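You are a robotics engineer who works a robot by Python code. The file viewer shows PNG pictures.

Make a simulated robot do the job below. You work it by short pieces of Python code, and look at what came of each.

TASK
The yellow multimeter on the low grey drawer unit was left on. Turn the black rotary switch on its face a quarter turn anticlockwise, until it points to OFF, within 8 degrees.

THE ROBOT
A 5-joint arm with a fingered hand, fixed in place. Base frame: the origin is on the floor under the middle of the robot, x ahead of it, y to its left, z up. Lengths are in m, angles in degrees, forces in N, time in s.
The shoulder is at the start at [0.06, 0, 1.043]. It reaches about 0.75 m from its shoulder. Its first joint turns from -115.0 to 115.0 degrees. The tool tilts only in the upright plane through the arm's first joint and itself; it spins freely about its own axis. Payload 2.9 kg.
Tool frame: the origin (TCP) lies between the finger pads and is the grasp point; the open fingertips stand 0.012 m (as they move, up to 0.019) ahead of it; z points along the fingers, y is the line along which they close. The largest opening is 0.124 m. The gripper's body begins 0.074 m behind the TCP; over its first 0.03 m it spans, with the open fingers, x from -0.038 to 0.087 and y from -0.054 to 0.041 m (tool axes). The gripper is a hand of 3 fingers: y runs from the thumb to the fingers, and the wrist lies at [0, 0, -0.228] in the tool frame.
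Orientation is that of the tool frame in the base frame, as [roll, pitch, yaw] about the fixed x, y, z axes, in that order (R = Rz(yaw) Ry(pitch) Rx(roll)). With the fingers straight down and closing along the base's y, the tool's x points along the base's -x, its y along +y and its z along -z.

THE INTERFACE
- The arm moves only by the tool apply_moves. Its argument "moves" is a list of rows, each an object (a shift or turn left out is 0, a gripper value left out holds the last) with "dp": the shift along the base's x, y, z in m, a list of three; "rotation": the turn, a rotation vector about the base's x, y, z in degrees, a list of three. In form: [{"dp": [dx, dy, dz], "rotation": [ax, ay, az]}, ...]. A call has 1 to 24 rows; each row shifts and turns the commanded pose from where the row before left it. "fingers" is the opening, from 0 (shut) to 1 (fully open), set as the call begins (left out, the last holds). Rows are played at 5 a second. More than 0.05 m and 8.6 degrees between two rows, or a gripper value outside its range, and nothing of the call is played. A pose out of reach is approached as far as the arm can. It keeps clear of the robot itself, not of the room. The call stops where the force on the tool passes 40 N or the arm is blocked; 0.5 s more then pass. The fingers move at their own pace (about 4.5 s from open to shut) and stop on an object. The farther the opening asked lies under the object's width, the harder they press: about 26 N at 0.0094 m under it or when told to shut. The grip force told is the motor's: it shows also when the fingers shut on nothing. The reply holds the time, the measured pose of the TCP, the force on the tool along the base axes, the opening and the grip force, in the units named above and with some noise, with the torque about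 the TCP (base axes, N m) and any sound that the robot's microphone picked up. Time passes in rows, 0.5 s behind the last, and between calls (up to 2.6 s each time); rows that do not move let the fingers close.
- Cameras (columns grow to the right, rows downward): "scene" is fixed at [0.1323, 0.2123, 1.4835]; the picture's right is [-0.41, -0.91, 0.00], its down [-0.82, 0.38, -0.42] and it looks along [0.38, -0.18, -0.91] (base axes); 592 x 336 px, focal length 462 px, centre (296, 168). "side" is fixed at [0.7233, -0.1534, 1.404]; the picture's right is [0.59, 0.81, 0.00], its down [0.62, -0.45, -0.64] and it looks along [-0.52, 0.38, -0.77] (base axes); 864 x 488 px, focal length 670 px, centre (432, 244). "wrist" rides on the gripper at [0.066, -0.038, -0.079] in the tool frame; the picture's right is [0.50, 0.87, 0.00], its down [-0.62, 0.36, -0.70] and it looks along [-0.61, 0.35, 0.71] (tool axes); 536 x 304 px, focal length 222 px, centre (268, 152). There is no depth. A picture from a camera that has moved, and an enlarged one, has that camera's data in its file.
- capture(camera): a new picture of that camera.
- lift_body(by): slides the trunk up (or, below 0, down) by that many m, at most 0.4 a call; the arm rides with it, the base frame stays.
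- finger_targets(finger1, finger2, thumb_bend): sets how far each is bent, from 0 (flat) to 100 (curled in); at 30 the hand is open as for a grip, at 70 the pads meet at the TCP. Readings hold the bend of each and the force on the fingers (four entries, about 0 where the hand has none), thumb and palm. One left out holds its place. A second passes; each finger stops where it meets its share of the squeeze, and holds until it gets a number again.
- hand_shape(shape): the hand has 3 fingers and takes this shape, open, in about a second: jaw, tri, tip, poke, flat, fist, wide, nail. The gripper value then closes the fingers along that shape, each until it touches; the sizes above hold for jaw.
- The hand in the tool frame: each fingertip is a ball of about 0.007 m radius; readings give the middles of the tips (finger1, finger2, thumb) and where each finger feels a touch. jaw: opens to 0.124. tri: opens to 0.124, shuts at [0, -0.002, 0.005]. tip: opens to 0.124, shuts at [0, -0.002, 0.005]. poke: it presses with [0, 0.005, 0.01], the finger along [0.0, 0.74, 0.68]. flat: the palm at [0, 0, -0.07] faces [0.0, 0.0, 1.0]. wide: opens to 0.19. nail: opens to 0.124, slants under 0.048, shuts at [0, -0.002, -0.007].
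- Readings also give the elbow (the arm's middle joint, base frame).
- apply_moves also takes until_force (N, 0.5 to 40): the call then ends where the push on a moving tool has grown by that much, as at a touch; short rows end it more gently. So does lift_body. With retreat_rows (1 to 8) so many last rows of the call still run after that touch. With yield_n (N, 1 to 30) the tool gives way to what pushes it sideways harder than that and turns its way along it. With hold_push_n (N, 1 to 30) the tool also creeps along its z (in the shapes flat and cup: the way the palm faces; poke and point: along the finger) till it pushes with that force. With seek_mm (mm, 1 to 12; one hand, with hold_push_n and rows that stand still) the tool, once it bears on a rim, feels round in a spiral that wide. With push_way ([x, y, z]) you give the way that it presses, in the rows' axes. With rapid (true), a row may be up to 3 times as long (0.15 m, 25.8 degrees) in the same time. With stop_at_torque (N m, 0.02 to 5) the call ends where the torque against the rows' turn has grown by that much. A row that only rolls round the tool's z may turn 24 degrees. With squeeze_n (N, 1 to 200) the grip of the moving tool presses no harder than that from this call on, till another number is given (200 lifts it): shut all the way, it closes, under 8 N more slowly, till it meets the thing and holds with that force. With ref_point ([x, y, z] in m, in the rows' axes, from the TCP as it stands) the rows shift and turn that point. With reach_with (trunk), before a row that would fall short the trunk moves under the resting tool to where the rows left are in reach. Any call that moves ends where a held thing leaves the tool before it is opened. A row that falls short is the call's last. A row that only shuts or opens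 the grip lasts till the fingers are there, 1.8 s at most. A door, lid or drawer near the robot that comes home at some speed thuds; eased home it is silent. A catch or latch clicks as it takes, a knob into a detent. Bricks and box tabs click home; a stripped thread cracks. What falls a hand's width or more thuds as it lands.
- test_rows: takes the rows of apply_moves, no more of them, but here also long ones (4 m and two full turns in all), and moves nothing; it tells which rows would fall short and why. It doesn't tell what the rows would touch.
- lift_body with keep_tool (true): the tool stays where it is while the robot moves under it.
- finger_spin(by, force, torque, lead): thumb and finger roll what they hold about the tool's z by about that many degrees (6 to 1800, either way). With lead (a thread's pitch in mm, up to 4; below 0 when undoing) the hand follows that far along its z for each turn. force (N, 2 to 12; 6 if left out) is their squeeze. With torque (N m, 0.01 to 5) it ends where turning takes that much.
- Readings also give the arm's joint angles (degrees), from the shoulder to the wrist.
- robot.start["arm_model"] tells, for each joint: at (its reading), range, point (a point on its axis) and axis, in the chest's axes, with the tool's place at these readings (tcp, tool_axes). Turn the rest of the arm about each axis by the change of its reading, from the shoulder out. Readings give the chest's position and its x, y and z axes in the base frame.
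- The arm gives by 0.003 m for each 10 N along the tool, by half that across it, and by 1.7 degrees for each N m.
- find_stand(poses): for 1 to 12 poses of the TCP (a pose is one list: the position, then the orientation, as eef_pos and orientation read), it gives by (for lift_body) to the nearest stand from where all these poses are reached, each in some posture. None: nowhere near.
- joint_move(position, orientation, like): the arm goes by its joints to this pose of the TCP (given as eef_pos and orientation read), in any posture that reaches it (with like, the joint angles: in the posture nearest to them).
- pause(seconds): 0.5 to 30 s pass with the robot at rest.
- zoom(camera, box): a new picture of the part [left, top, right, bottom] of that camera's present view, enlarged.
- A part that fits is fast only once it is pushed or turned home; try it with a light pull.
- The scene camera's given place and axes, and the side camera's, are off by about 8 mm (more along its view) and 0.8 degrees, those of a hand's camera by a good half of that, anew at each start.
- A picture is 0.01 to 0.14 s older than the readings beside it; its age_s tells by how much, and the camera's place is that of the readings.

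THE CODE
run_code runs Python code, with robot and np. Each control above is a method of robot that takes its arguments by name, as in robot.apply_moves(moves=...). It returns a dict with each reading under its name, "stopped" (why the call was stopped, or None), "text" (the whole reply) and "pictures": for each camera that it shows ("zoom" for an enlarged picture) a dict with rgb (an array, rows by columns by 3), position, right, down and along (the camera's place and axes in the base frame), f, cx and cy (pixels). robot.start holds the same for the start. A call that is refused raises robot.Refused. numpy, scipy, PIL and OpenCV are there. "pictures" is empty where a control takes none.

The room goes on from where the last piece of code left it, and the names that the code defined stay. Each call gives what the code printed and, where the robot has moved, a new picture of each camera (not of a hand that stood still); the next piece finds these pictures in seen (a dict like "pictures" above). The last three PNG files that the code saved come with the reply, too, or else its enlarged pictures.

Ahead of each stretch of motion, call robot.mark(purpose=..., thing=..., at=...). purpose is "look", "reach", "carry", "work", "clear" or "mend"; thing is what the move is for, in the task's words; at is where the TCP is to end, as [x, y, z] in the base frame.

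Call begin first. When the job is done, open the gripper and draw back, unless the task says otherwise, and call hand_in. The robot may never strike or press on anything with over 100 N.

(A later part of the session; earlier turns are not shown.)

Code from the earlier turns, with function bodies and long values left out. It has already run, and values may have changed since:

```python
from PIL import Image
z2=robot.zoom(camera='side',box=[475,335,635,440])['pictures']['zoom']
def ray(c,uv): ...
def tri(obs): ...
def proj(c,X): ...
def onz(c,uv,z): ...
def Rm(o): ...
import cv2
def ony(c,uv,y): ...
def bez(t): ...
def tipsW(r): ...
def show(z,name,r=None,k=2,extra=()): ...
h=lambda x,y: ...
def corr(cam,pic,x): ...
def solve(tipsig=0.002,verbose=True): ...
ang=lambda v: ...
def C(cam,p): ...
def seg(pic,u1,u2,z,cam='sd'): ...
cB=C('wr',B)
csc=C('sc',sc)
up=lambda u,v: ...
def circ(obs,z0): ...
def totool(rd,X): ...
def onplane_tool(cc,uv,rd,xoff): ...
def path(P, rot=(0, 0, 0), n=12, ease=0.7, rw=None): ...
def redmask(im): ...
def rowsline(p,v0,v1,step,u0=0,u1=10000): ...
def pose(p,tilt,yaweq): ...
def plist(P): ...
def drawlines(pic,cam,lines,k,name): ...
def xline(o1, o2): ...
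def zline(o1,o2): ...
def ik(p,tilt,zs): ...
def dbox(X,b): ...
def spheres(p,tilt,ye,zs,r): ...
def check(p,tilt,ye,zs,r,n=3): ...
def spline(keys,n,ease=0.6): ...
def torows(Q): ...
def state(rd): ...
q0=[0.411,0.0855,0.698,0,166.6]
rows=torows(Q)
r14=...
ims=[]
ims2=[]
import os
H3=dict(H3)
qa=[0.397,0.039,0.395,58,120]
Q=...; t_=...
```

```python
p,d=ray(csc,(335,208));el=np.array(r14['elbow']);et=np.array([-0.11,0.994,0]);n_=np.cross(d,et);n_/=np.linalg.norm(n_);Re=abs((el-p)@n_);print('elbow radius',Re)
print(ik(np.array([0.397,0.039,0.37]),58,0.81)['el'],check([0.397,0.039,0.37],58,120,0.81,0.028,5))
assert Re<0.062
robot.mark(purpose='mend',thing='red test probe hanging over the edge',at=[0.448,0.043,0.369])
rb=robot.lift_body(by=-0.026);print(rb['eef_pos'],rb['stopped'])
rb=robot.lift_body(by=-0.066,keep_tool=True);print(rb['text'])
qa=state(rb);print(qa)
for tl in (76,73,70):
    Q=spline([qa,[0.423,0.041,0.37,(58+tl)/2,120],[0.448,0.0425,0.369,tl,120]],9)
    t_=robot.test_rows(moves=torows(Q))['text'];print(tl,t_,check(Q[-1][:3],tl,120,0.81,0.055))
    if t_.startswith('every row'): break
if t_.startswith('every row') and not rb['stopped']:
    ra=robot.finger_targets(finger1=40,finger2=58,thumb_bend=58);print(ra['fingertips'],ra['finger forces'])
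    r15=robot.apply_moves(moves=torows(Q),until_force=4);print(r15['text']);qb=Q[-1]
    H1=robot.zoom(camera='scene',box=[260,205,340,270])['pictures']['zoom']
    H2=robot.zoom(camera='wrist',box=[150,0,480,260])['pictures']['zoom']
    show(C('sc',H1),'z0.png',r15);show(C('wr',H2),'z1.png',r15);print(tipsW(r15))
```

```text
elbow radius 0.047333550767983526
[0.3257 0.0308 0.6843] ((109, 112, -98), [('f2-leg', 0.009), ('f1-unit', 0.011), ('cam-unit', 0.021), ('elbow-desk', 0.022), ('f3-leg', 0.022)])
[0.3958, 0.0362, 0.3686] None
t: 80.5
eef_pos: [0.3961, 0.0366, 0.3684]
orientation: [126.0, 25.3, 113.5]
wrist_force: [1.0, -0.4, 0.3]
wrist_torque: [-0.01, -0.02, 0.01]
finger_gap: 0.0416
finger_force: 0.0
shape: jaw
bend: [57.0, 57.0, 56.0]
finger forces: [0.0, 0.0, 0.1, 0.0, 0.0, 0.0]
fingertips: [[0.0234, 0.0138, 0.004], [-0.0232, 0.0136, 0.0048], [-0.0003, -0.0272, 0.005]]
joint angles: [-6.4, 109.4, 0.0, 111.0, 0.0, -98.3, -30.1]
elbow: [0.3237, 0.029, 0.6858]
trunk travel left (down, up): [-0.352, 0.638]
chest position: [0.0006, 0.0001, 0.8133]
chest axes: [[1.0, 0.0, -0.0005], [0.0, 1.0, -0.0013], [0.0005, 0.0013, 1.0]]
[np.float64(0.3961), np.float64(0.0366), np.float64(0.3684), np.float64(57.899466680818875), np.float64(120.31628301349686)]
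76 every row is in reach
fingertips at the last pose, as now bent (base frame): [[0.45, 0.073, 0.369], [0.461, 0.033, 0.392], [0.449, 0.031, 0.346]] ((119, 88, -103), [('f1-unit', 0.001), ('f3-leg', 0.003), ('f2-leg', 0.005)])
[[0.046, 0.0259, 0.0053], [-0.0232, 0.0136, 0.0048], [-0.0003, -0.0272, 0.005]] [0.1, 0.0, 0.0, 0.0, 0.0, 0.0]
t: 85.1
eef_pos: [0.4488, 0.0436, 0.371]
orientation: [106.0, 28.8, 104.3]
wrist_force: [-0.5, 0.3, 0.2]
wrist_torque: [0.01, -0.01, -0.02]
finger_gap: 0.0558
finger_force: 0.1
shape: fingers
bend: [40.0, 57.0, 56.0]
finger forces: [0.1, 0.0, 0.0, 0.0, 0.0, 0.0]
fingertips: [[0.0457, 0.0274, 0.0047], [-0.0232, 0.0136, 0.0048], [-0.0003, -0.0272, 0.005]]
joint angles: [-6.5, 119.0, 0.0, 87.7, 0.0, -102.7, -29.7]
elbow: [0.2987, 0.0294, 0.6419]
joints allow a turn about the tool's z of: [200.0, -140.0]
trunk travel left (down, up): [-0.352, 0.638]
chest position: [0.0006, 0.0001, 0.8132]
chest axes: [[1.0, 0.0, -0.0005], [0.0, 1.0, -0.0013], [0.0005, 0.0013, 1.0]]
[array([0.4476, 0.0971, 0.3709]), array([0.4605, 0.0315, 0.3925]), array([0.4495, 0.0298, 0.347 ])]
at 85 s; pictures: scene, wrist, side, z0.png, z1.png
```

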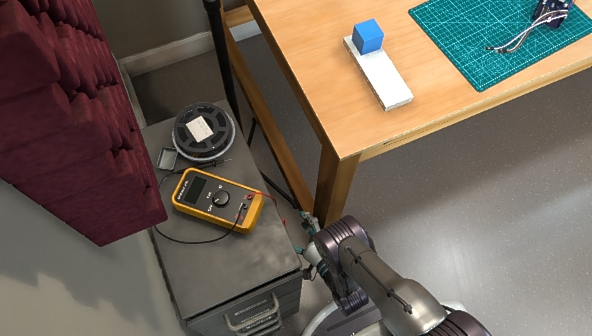

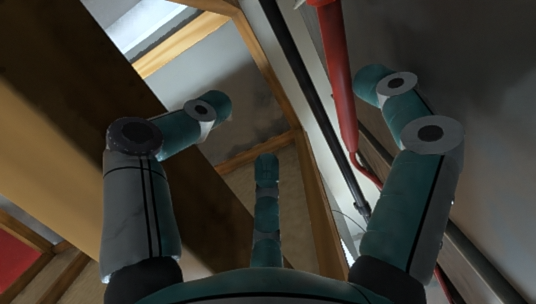

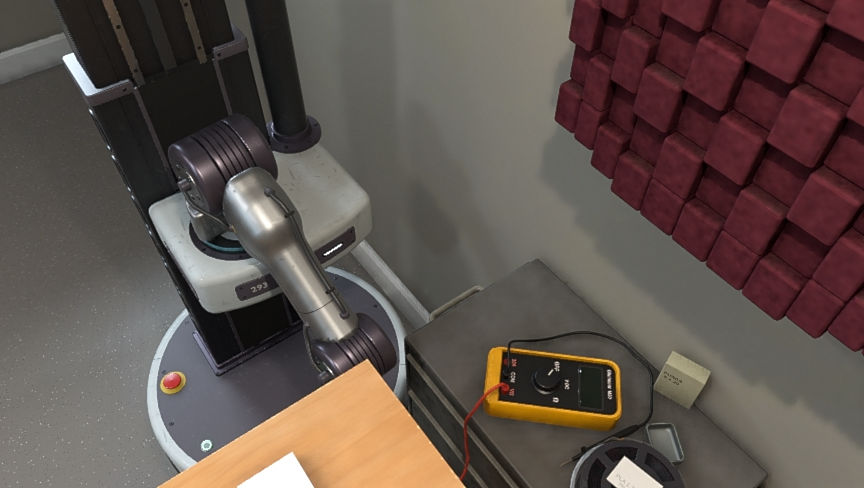

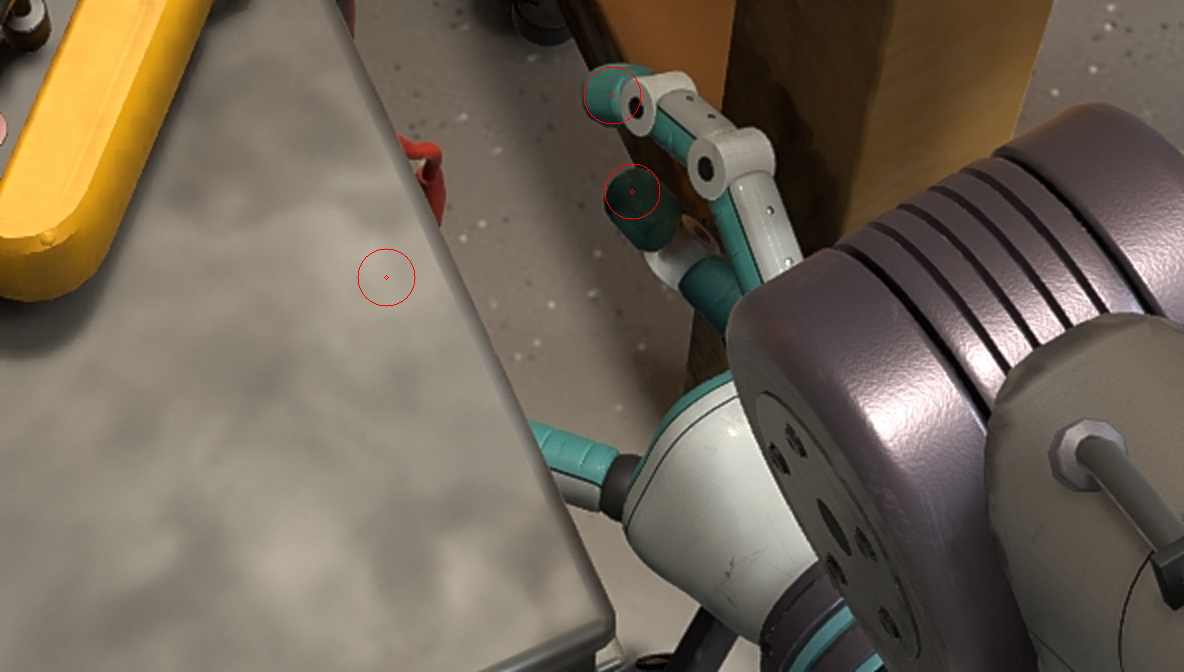

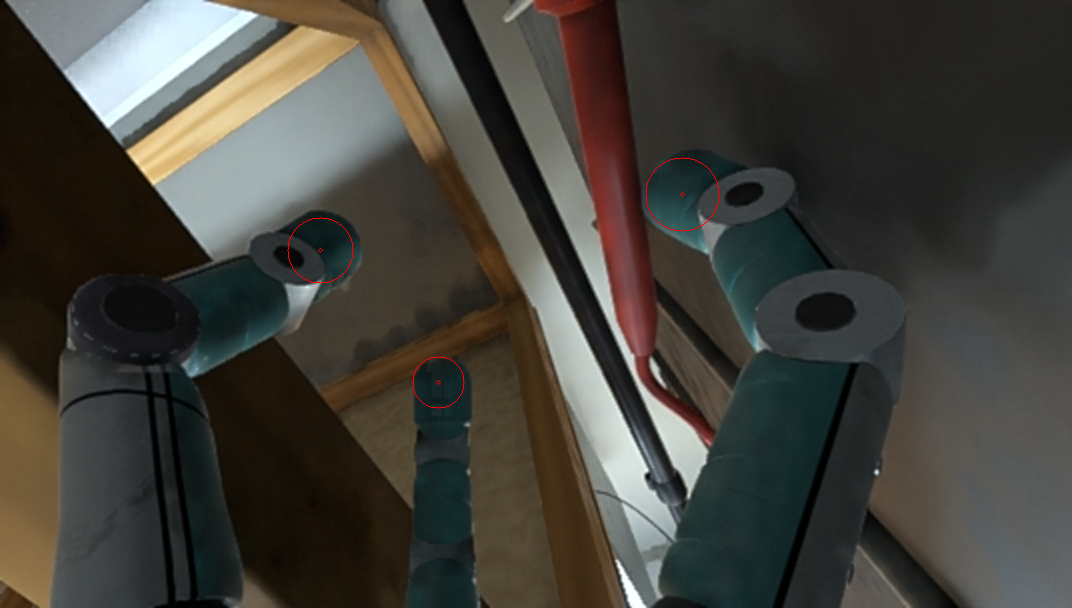

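```python
print(tri([(C('sc',H1),h(428,185)),(C('wr',H2),h(643,355))]))
cc=C('wr',H2)
def onx(c_,uv,xx):
    p,d=ray(c_,uv);return p+d*(xx-p[0])/d[0]
for u in ((587,20),(610,160),(617,200),(643,355)): print(u,[onx(cc,h(*u),xx) for xx in (0.45,0.455,0.46)])
# handle diameter from the black twin
X=onz(cB,h(385,310),0.6156);print('dia',56/2/cB['f']*((X-cB['position'])@cB['along']), 36/z2['f']*((np.array([0.52,0.16,0.616])-z2['position'])@z2['along']))
ims=[];ims2=[]
for i in range(4):
    H1=robot.zoom(camera='scene',box=[260,205,340,270])['pictures']['zoom']
    H2=robot.zoom(camera='wrist',box=[150,0,480,260])['pictures']['zoom']
    ims.append(H1['rgb']);ims2.append(H2['rgb'])
Image.fromarray(np.vstack([np.hstack(ims[:2]),np.hstack(ims[2:])])).save('z0.png')
Image.fromarray(np.vstack([np.hstack(ims2[:2]),np.hstack(ims2[2:])])).save('z1.png')
```

```text
(array([0.4547, 0.0812, 0.4051]), [0.0014, 0.0014])
(587, 20) [array([0.45  , 0.0923, 0.3363]), array([0.455 , 0.0933, 0.3365]), array([0.46  , 0.0943, 0.3367])]
(610, 160) [array([0.45  , 0.0878, 0.359 ]), array([0.455 , 0.0886, 0.3604]), array([0.46  , 0.0894, 0.3617])]
(617, 200) [array([0.45  , 0.0863, 0.3667]), array([0.455 , 0.0871, 0.3683]), array([0.46  , 0.0878, 0.37  ])]
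(643, 355) [array([0.45  , 0.0794, 0.4021]), array([0.455 , 0.0798, 0.4055]), array([0.46  , 0.0802, 0.4089])]
dia 0.012237792964961646 0.009569689109991335
at 85 s; pictures: z0.png, z1.png
```

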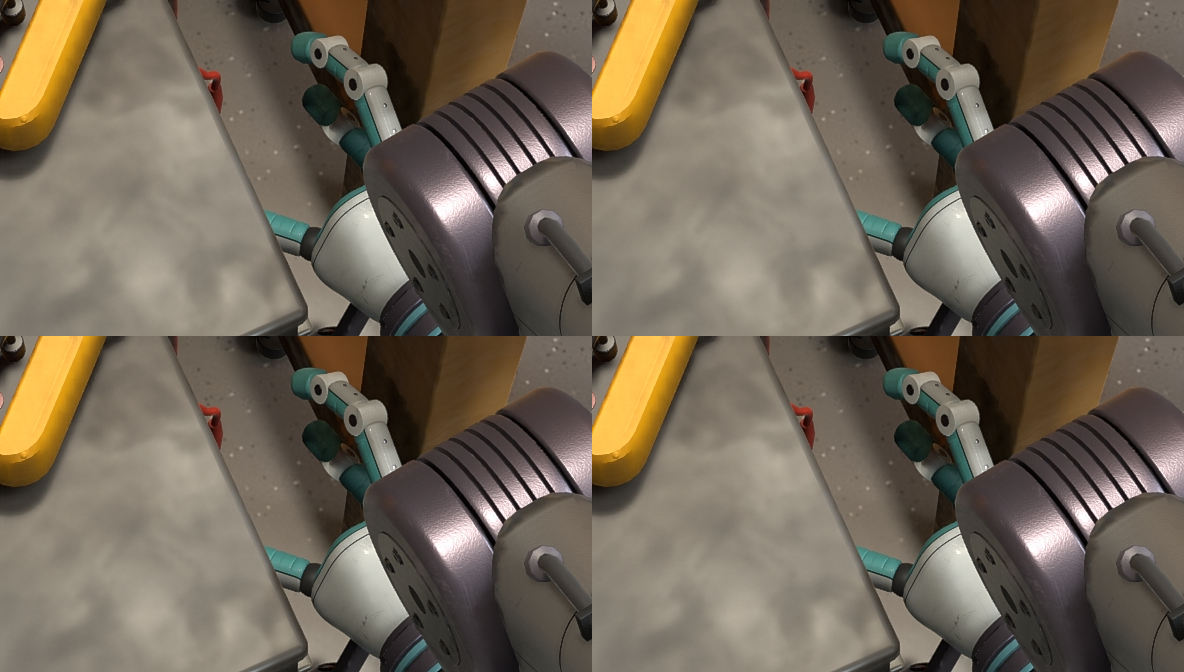

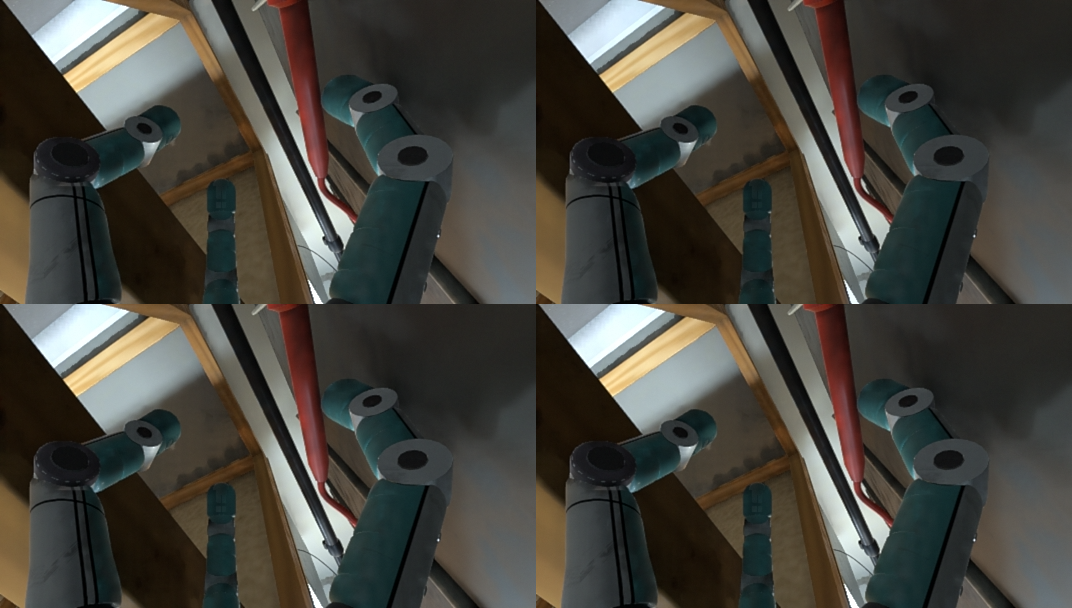

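```python
qc=[0.457,0.045,0.368,76,120]
r16=robot.apply_moves(moves=torows(spline([qb,qc],3)),until_force=3);print(r16['text'])
def look(rd,box=[260,205,340,270]):
    global H1,H2
    H1=robot.zoom(camera='scene',box=box)['pictures']['zoom']
    H2=robot.zoom(camera='wrist',box=[150,0,480,260])['pictures']['zoom']
    show(C('sc',H1),'z0.png',rd);show(C('wr',H2),'z1.png',rd);print(tipsW(rd))
look(r16)
```

```text
t: 86.3
eef_pos: [0.4569, 0.0468, 0.3681]
orientation: [106.1, 28.8, 104.5]
wrist_force: [-0.1, 0.4, -0.1]
wrist_torque: [-0.01, 0.03, -0.02]
finger_gap: 0.0558
finger_force: 0.0
shape: fingers
bend: [40.0, 57.0, 56.0]
finger forces: [0.0, 0.0, 0.0, 0.0, 0.0, 0.1]
fingertips: [[0.0457, 0.0274, 0.0047], [-0.0232, 0.0136, 0.0048], [-0.0003, -0.0272, 0.005]]
joint angles: [-6.6, 118.6, 0.0, 86.0, 0.0, -100.6, -29.7]
elbow: [0.3024, 0.0297, 0.6445]
joints allow a turn about the tool's z of: [200.0, -140.0]
trunk travel left (down, up): [-0.352, 0.638]
chest position: [0.0007, 0.0001, 0.8132]
chest axes: [[1.0, 0.0, -0.0006], [0.0, 1.0, -0.0013], [0.0006, 0.0013, 1.0]]
[array([0.4556, 0.1003, 0.368 ]), array([0.4687, 0.0347, 0.3896]), array([0.4576, 0.033 , 0.3441])]
at 87 s; pictures: scene, wrist, side, z0.png, z1.png
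```

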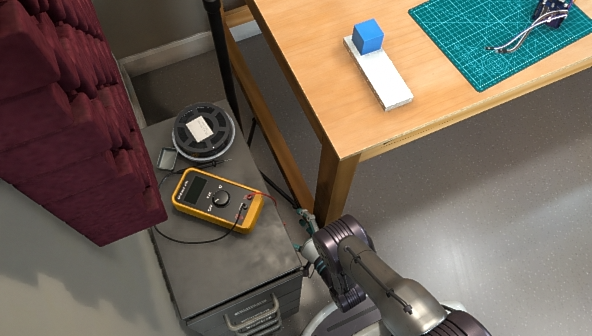

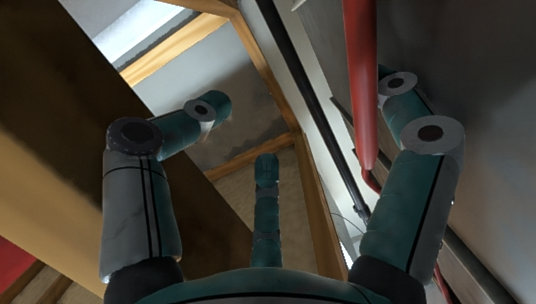

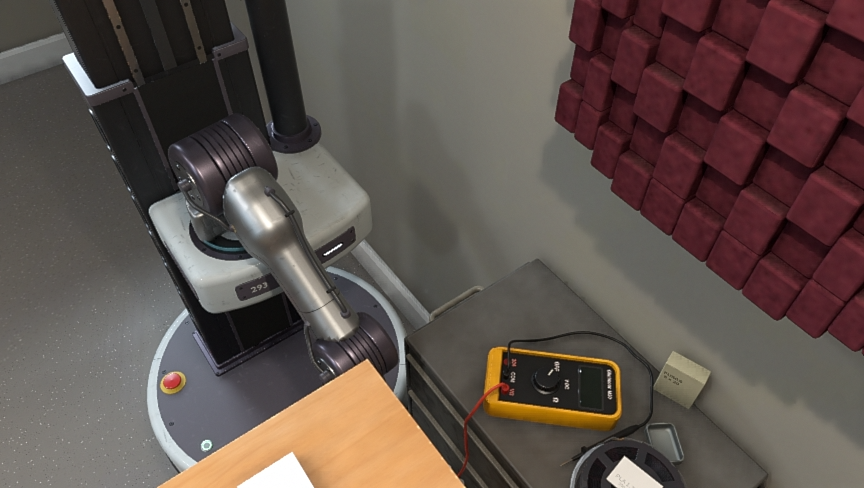

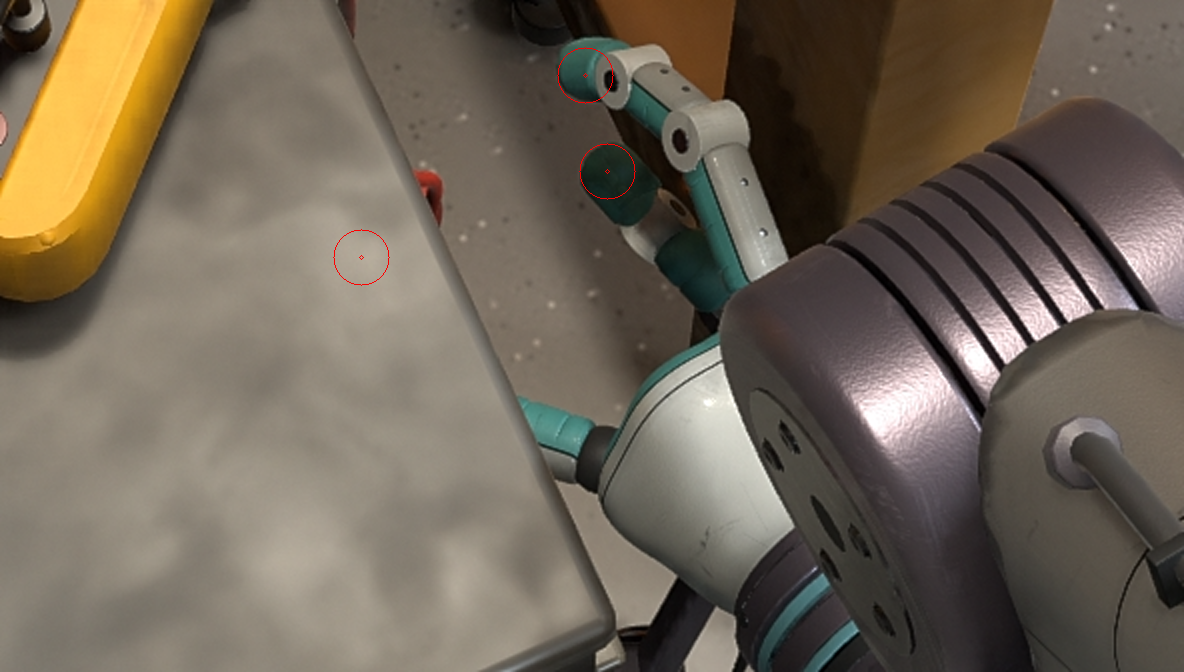

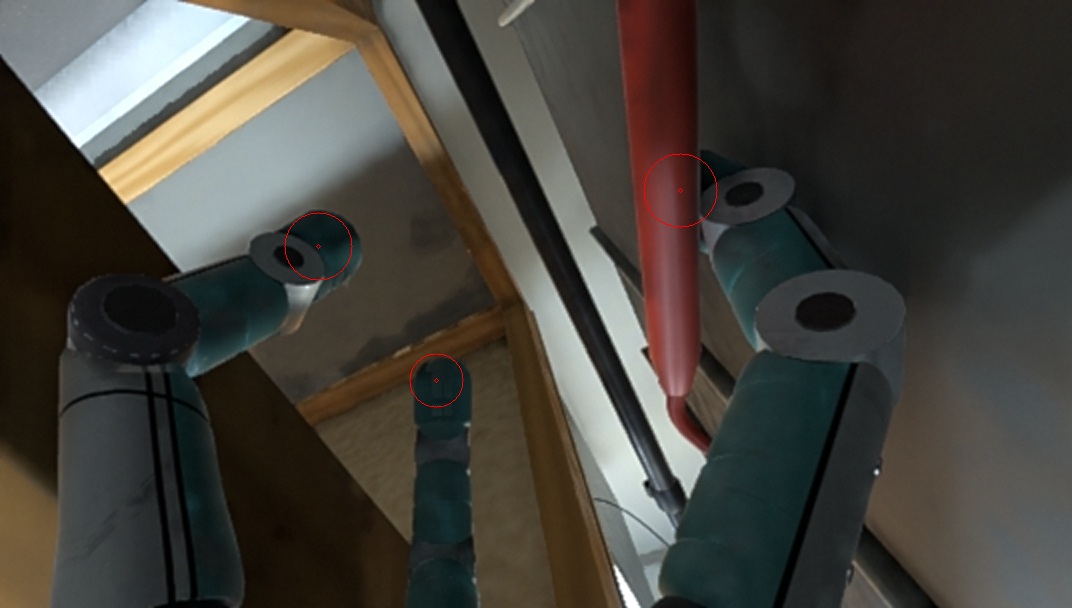

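```python
def rodfit(pic,rd,dia=0.011,rows=None):
    cc=C('wr',pic);m=redmask(pic['rgb']);f=pic['rgb'].astype(int)
    m=(f[...,0]>f[...,1]*1.35)&(f[...,0]>f[...,2]*1.3)&(f[...,0]>30)&(f[...,2]>f[...,1]*0.62)
    m=cv2.morphologyEx(m.astype(np.uint8),cv2.MORPH_CLOSE,np.ones((5,5),np.uint8));m=cv2.morphologyEx(m,cv2.MORPH_OPEN,np.ones((11,11),np.uint8))
    Ls,Rs=[],[]
    for v in rows:
        us=np.nonzero(m[v])[0]
        if len(us)>8: Ls.append(ray(cc,(us.min()-.5,v))[1]);Rs.append(ray(cc,(us.max()+.5,v))[1])
    n1=np.linalg.svd(np.array(Ls))[2][2];n2=np.linalg.svd(np.array(Rs))[2][2]
    out=[]
    for l_,r_ in list(zip(Ls,Rs))[::max(1,len(Ls)//4)]:
        dm=(l_+r_)/np.linalg.norm(l_+r_);dist=dia/(abs(dm@n1)+abs(dm@n2));X=cc['position']+dm*dist
        out.append((X,totool(rd,X)))
    return out
print(tri([(C('sc',H1),h(425,213)),(C('wr',H2),h(677,397))]))
for o in rodfit(H2,r16,rows=range(5,165,4)): print(o)
robot.finger_targets(finger1=48)
r17=robot.finger_targets(finger1=57);print(r17['text'])
look(r17)
```

```text
(array([0.4482, 0.0855, 0.4067]), [0.0007, 0.0007])
(array([0.446 , 0.1022, 0.3375]), array([0.0641, 0.0013, 0.0031]))
(array([0.4486, 0.1   , 0.3484]), array([0.0565, 0.0097, 0.0027]))
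(array([0.4517, 0.0975, 0.3616]), array([0.0473, 0.0199, 0.0022]))
(array([0.4554, 0.0944, 0.3779]), array([0.036 , 0.0327, 0.0015]))
t: 88.9
eef_pos: [0.4583, 0.0464, 0.37]
orientation: [106.0, 28.8, 104.5]
wrist_force: [0.8, -0.3, 0.0]
mean force: [0.12, -0.04, 0.01]
wrist_torque: [-0.02, 0.01, 0.0]
finger_gap: 0.0331
finger_force: 0.1
shape: fingers
bend: [56.0, 57.0, 56.0]
finger forces: [0.1, 0.1, 0.1, 0.0, 0.1, 0.0]
fingertips: [[0.0252, 0.0139, 0.0049], [-0.0232, 0.0136, 0.0048], [-0.0003, -0.0272, 0.005]]
joint angles: [-6.7, 118.5, 0.0, 86.2, 0.0, -100.7, -29.7]
elbow: [0.3024, 0.0297, 0.6445]
trunk travel left (down, up): [-0.352, 0.638]
chest position: [0.0007, 0.0001, 0.8132]
chest axes: [[1.0, 0.0, -0.0006], [0.0, 1.0, -0.0013], [0.0006, 0.0013, 1.0]]
[array([0.4596, 0.0755, 0.3684]), array([0.4701, 0.0343, 0.3915]), array([0.4591, 0.0326, 0.346 ])]
at 89 s; pictures: scene, wrist, side, z0.png, z1.png
```

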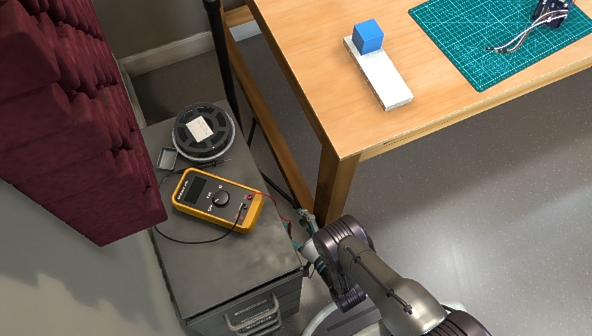

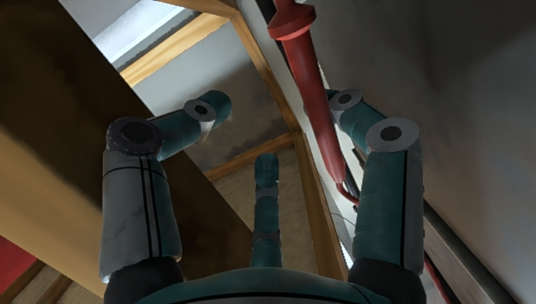

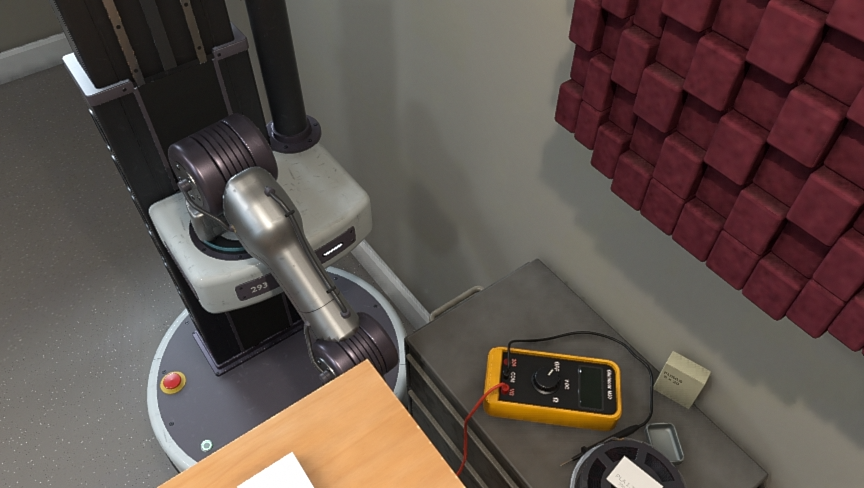

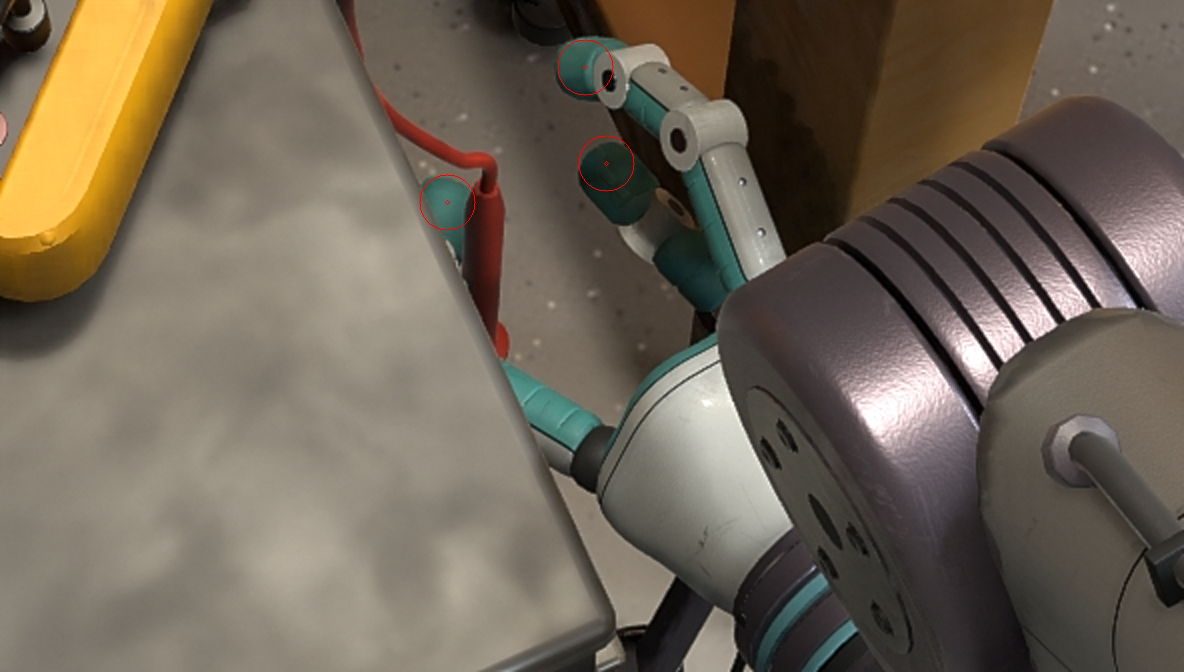

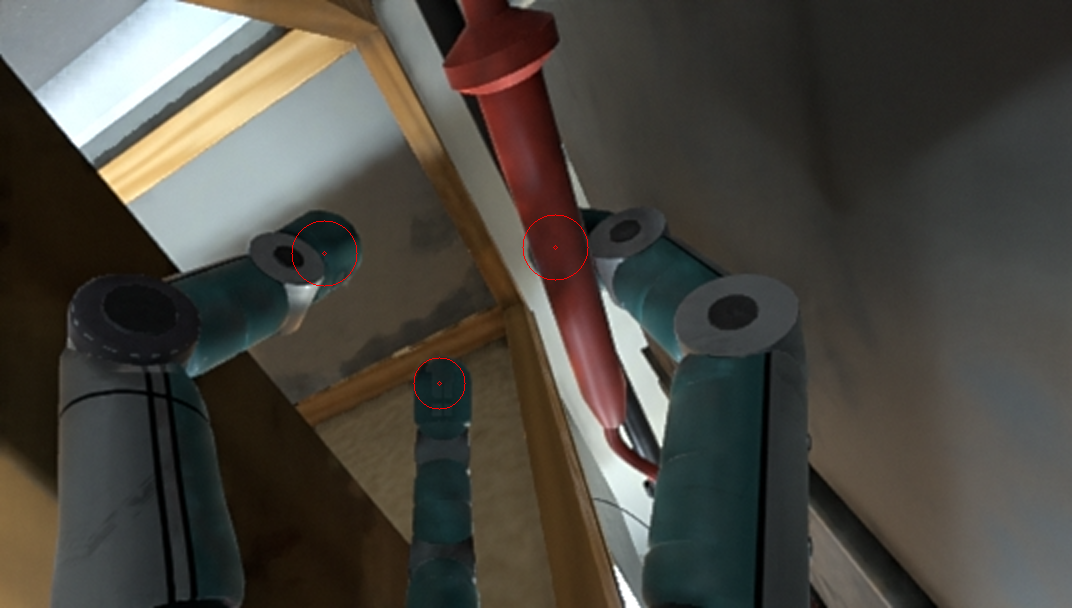

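```python
for o1,o2 in (((490,192),(613,428)),((478,341),(500,50))):
    X,e=tri([(C('sc',H1),h(*o1)),(C('wr',H2),h(*o2))]);print(X,e,totool(r17,X))
look(r17)
```

```text
[0.4466 0.0701 0.4068] [0.0001, 0.0001] [ 0.005   0.0415 -0.0175]
[0.4348 0.079  0.3307] [0.0003, 0.0003] [ 0.0518 -0.0198 -0.0095]
[array([0.4596, 0.0755, 0.3684]), array([0.4701, 0.0343, 0.3915]), array([0.4591, 0.0326, 0.346 ])]
at 89 s; pictures: z0.png, z1.png
```

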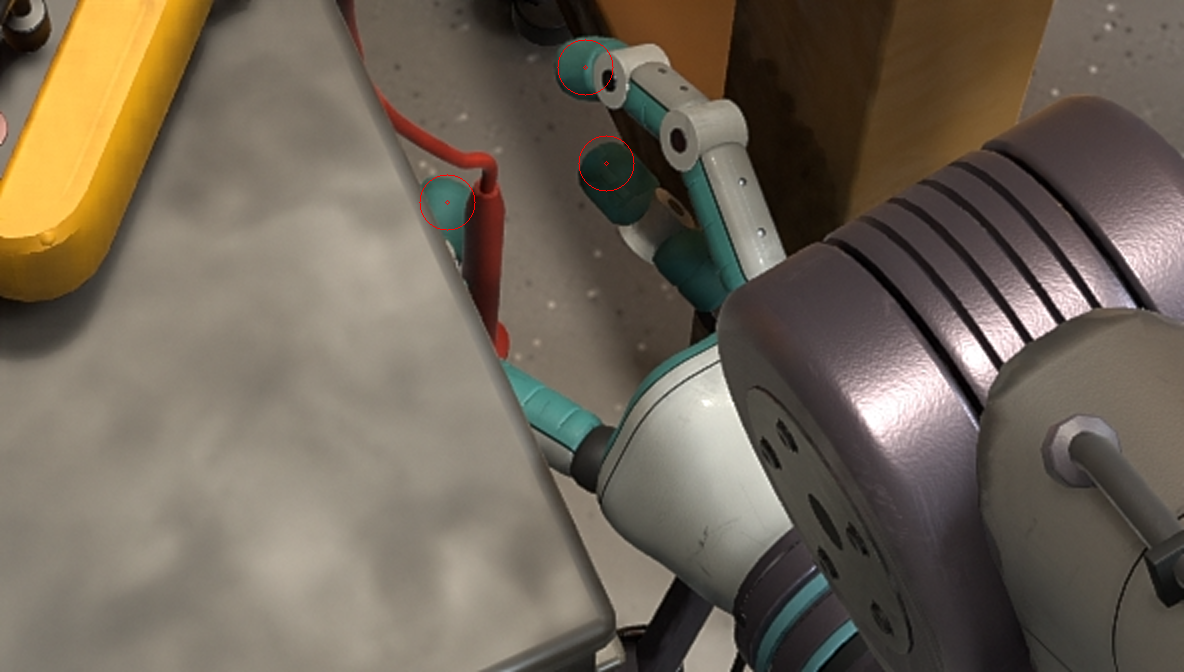

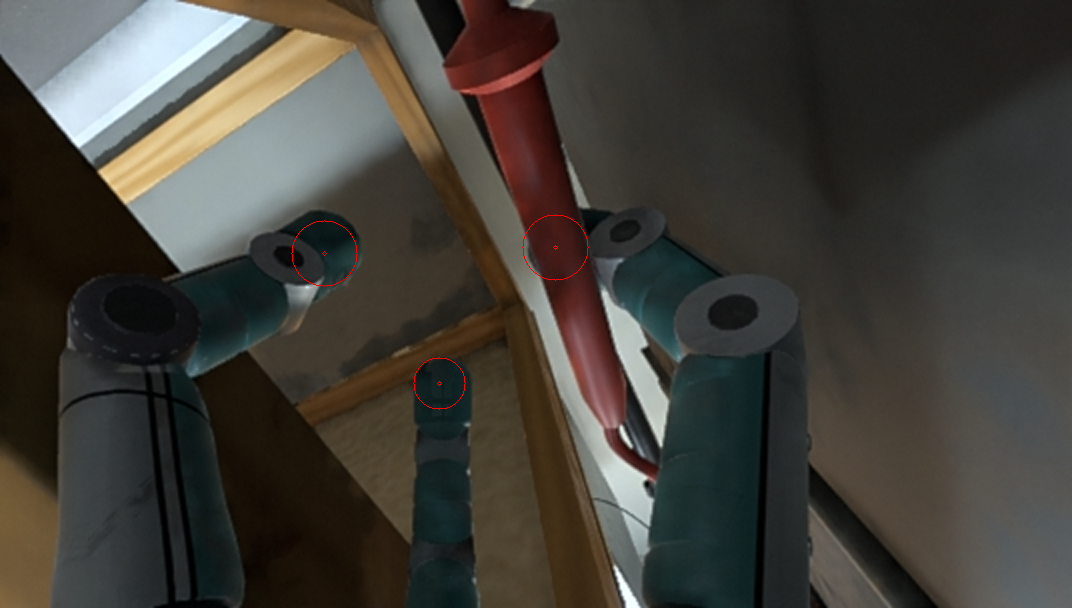

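```python
r18=robot.finger_targets(finger1=65.3,finger2=65.3,thumb_bend=65.3);print(r18['text'])
def rodgap(rd):
    u=np.array([np.cos(np.radians(30)),np.sin(np.radians(30)),0]);t=np.array(rd['fingertips'])@u
    return t[0]-(t[1]+t[2])/2-0.014
print('gap',rodgap(r18))
qd=[0.40,0.05,0.378,64,120]
Q=spline([qc,[0.43,0.051,0.372,70,120],qd],10)
t_=robot.test_rows(moves=torows(Q))['text'];print(t_,[check(q[:3],q[3],q[4],0.813,0.015,2) for q in Q[::3]])
if rodgap(r18)<0.0095 and t_.startswith('every row'):
    r19=robot.apply_moves(moves=torows(Q),until_force=4);print(r19['text']);look(r19)
else: look(r18)
```

```text
t: 89.8
eef_pos: [0.4583, 0.0464, 0.37]
orientation: [106.0, 28.8, 104.5]
wrist_force: [0.3, -0.4, -0.5]
mean force: [0.13, 0.22, -0.07]
wrist_torque: [0.01, 0.0, -0.03]
finger_gap: 0.0115
finger_force: 0.0
shape: fingers
bend: [64.0, 65.0, 64.0]
finger forces: [0.0, 0.0, 0.0, 0.0, 0.1, 0.0]
fingertips: [[0.0129, 0.0076, 0.0048], [-0.0132, 0.0063, 0.0057], [-0.0003, -0.0148, 0.0053]]
joint angles: [-6.7, 118.5, 0.0, 86.2, 0.0, -100.7, -29.7]
elbow: [0.3024, 0.0297, 0.6445]
trunk travel left (down, up): [-0.352, 0.638]
chest position: [0.0007, 0.0001, 0.8132]
chest axes: [[1.0, 0.0, -0.0006], [0.0, 1.0, -0.0013], [0.0006, 0.0013, 1.0]]
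gap 0.00894239918436422
every row is in reach
fingertips at the last pose, as now bent (base frame): [[0.403, 0.068, 0.378], [0.412, 0.046, 0.388], [0.401, 0.045, 0.365]] [((119, 86, -100), [('body-leg', 0.01), ('cam-unit', 0.011)]), ((117, 92, -101), [('cam-unit', 0.009), ('f1-unit', 0.009)]), ((114, 101, -103), [('f1-unit', 0.008), ('cam-unit', 0.009)]), ((112, 107, -104), [('f1-unit', 0.009), ('cam-unit', 0.011)])]
t: 92.8
eef_pos: [0.3995, 0.0514, 0.3804]
orientation: [119.1, 26.3, 112.5]
wrist_force: [0.2, 0.4, -0.2]
wrist_torque: [0.0, 0.02, 0.01]
finger_gap: 0.0109
finger_force: 0.1
shape: fingers
bend: [65.0, 65.0, 64.0]
finger forces: [0.0, 0.0, 0.0, 0.0, 0.0, 0.0]
fingertips: [[0.0129, 0.0065, 0.0054], [-0.0132, 0.0063, 0.0057], [-0.0003, -0.0148, 0.0053]]
joint angles: [-8.6, 111.9, 0.0, 108.8, 0.0, -104.9, -29.5]
elbow: [0.317, 0.0349, 0.671]
joints allow a turn about the tool's z of: [200.0, -140.0]
trunk travel left (down, up): [-0.352, 0.638]
chest position: [0.0006, 0.0002, 0.8132]
chest axes: [[1.0, 0.0, -0.0005], [0.0, 1.0, -0.0013], [0.0005, 0.0013, 1.0]]
[array([0.4018, 0.0663, 0.3774]), array([0.411 , 0.0447, 0.3887]), array([0.3999, 0.0438, 0.3666])]
at 93 s; pictures: scene, wrist, side, z0.png, z1.png
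```

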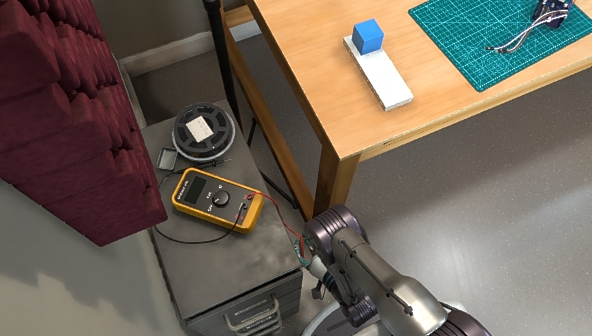

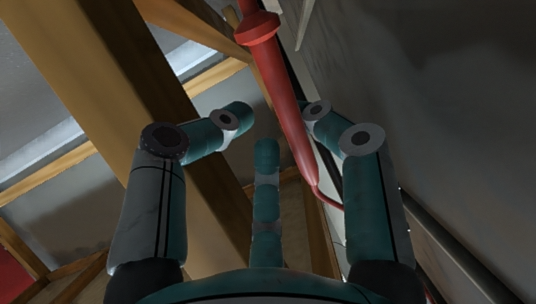

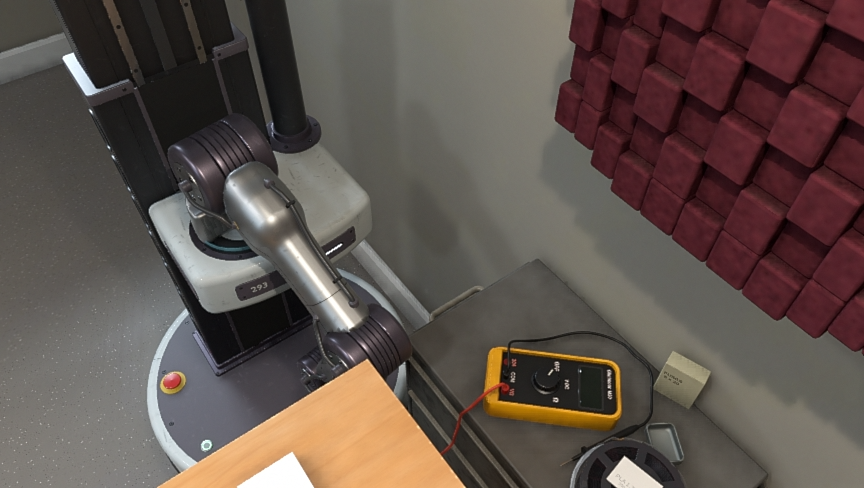

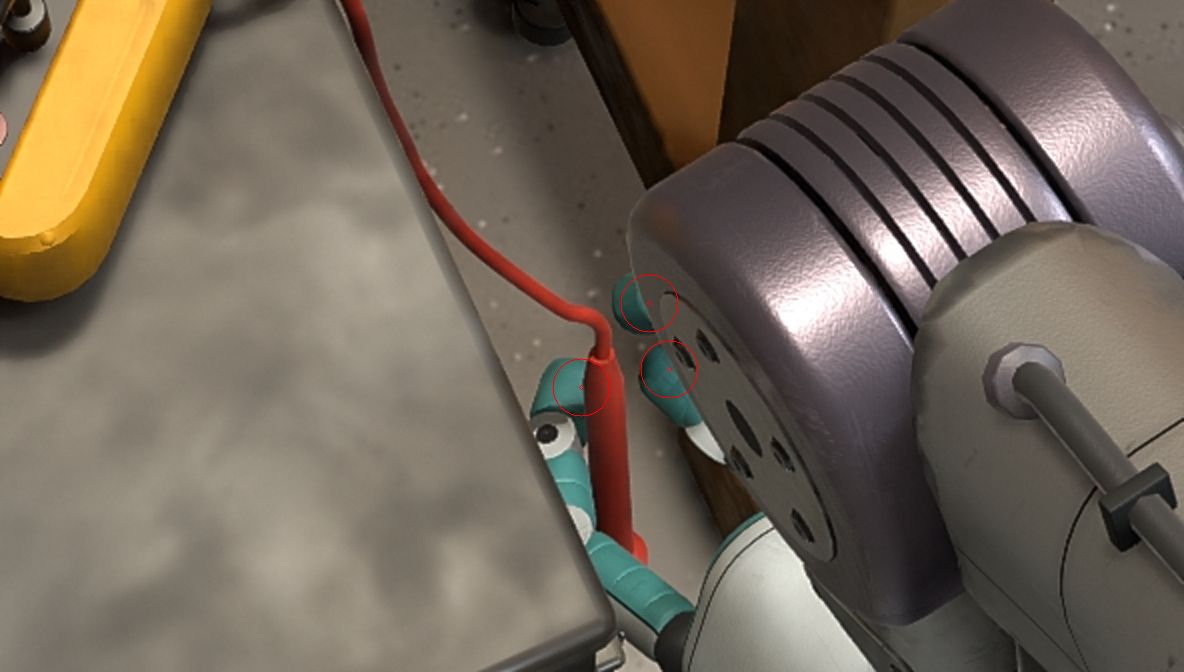

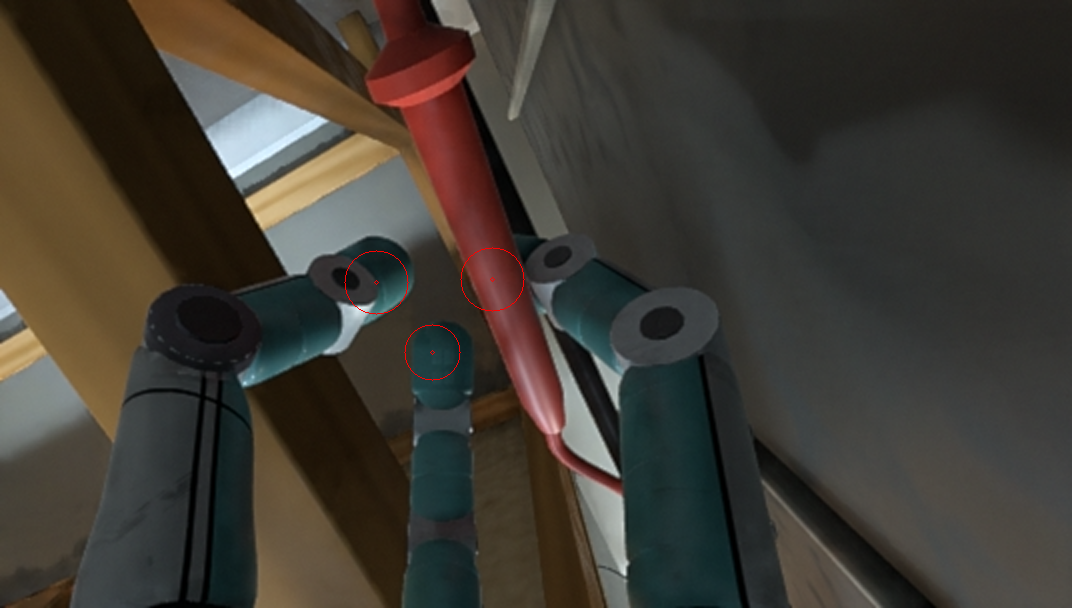

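```python
uu=np.array([np.cos(np.radians(30)),np.sin(np.radians(30)),0]);vv=np.array([-uu[1],uu[0],0])
def uvz(rd,X): t=totool(rd,X);return np.array([t@uu,t@vv,t[2]])
for o1,o2 in (((601,356),(553,432)),((617,550),(421,66))):
    X,e=tri([(C('sc',H1),h(*o1)),(C('wr',H2),h(*o2))]);print(X,e,uvz(r19,X))
for qe in ([0.37,0.051,0.388,54,120],[0.35,0.051,0.397,48,120],[0.33,0.051,0.408,42,120],[0.31,0.051,0.42,35,120]):
    Q=spline([qd,qe],8);print(qe,robot.test_rows(moves=torows(Q))['text'][:160],check(qe[:3],qe[3],120,0.813,0.02,4))
```

```text
[0.398  0.0639 0.4139] [0.0, 0.0] [ 0.0129  0.0302 -0.0142]
[0.3707 0.0716 0.3414] [0.001, 0.001] [ 0.0239 -0.0464 -0.0059]
[0.37, 0.051, 0.388, 54, 120] every row is in reach
fingertips at the last pose, as now bent (base frame): [[0.372, 0.069, 0.386], [0.383, 0.048, 0.397], [0.368, 0.045, 0.376]] ((106, 121, -101), [('f1-unit', 0.005), ('elbow-desk', 0.012), ('elbow-leg', 0.017), ('fore-unit', 0.023)])
[0.35, 0.051, 0.397, 48, 120] every row is in reach
fingertips at the last pose, as now bent (base frame): [[0.351, 0.069, 0.395], [0.364, 0.048, 0.404], [0.347, 0.045, 0.385]] ((102, 129, -99), [('f1-unit', 0.005), ('elbow-desk', 0.006), ('elbow-leg', 0.012), ('fore-desk', 0.026)])
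[0.33, 0.051, 0.408, 42, 120] every row is in reach
fingertips at the last pose, as now bent (base frame): [[0.331, 0.068, 0.405], [0.344, 0.048, 0.414], [0.326, 0.045, 0.397]] ((98, 135, -96), [('f1-unit', 0.005), ('elbow-desk', 0.008), ('elbow-leg', 0.011), ('fore-desk', 0.025)])
[0.31, 0.051, 0.42, 35, 120] would fall short: row 8 (row 8: the arm would meet the robot's body; short by 0.007 m and 2.0 degrees; the last pose is in reach with the trunk moved by 0.05 m; ((93, 142, -90), [('f1-unit', 0.01), ('elbow-desk', 0.014), ('elbow-leg', 0.016), ('fore-desk', 0.025)])
at 93 s; pictures: scene, wrist, side
```

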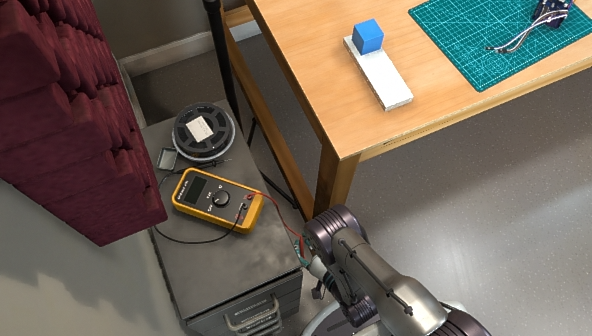

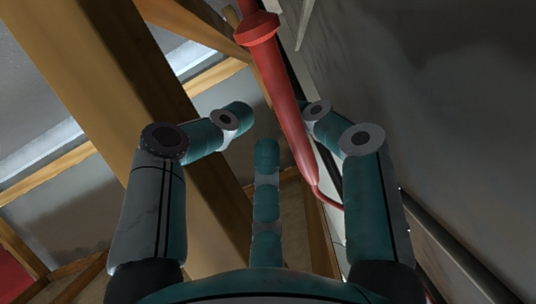

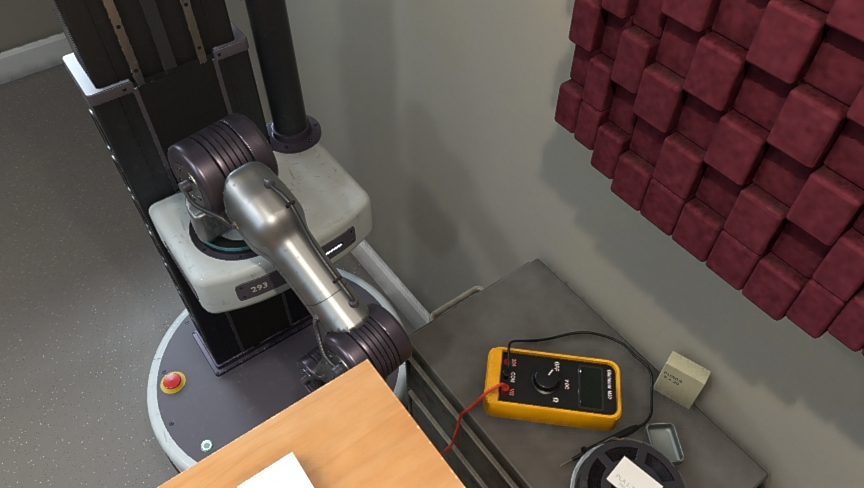

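```python
rb=robot.lift_body(by=0.055,keep_tool=True);print(rb['eef_pos'],rb['stopped'],rb['joint angles'],rb['chest position'])
zs=rb['chest position'][2];qa=state(rb);qa[4]=120
for qe in ([0.32,0.05,0.402,44,120],[0.33,0.05,0.398,44,120],[0.34,0.05,0.394,46,120],[0.35,0.05,0.39,48,120]):
    Q=spline([qa,[0.5*(qa[0]+qe[0]),0.05,0.385,54,120],qe],12);t_=robot.test_rows(moves=torows(Q))['text'];print(qe,t_[:160],[check(q[:3],q[3],120,zs,0.015,2) for q in Q[::4]])
    if t_.startswith('every row'): break
if t_.startswith('every row'):
    r20=robot.apply_moves(moves=torows(Q));print(r20['text']);look(r20,[270,225,350,290])
```

```text
[0.3992, 0.0503, 0.38] None [-8.5, 120.8, 0.0, 92.9, 0.0, -97.9, -29.6] [-0.0, 0.0024, 0.865]
[0.32, 0.05, 0.402, 44, 120] every row is in reach
fingertips at the last pose, as now bent (base frame): [[0.321, 0.066, 0.398], [0.334, 0.046, 0.407], [0.316, 0.043, 0.39]] [((121, 93, -98), [('f1-unit', 0.009), ('cam-unit', 0.013)]), ((118, 102, -97), [('f1-unit', 0.009), ('body-unit', 0.027)]), ((114, 113, -97), [('f1-unit', 0.009), ('elbow-desk', 0.029)]), ((110, 121, -96), [('f1-unit', 0.01), ('elbow-desk', 0.022)])]
t: 97.6
eef_pos: [0.3212, 0.0516, 0.4021]
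orientation: [140.2, 20.0, 123.3]
wrist_force: [0.6, 0.3, 0.5]
wrist_torque: [-0.01, 0.03, -0.04]
finger_gap: 0.0109
finger_force: 0.3
shape: fingers
bend: [65.0, 65.0, 64.0]
finger forces: [0.0, 0.1, 0.0, 0.0, 0.1, 0.0]
fingertips: [[0.0129, 0.0065, 0.0054], [-0.0132, 0.0063, 0.0057], [-0.0003, -0.0148, 0.0053]]
joint angles: [-11.1, 110.0, 0.0, 121.7, 0.0, -95.6, -29.5]
elbow: [0.3203, 0.0488, 0.7331]
joints allow a turn about the tool's z of: [200.0, -140.0]
trunk travel left (down, up): [-0.407, 0.583]
chest position: [-0.0, 0.0025, 0.865]
chest axes: [[1.0, 0.0, -0.0004], [0.0, 1.0, -0.0014], [0.0004, 0.0014, 1.0]]
[array([0.3216, 0.0664, 0.3977]), array([0.3352, 0.0458, 0.4063]), array([0.3172, 0.0431, 0.3895])]
at 98 s; pictures: scene, wrist, side, z0.png, z1.png
```

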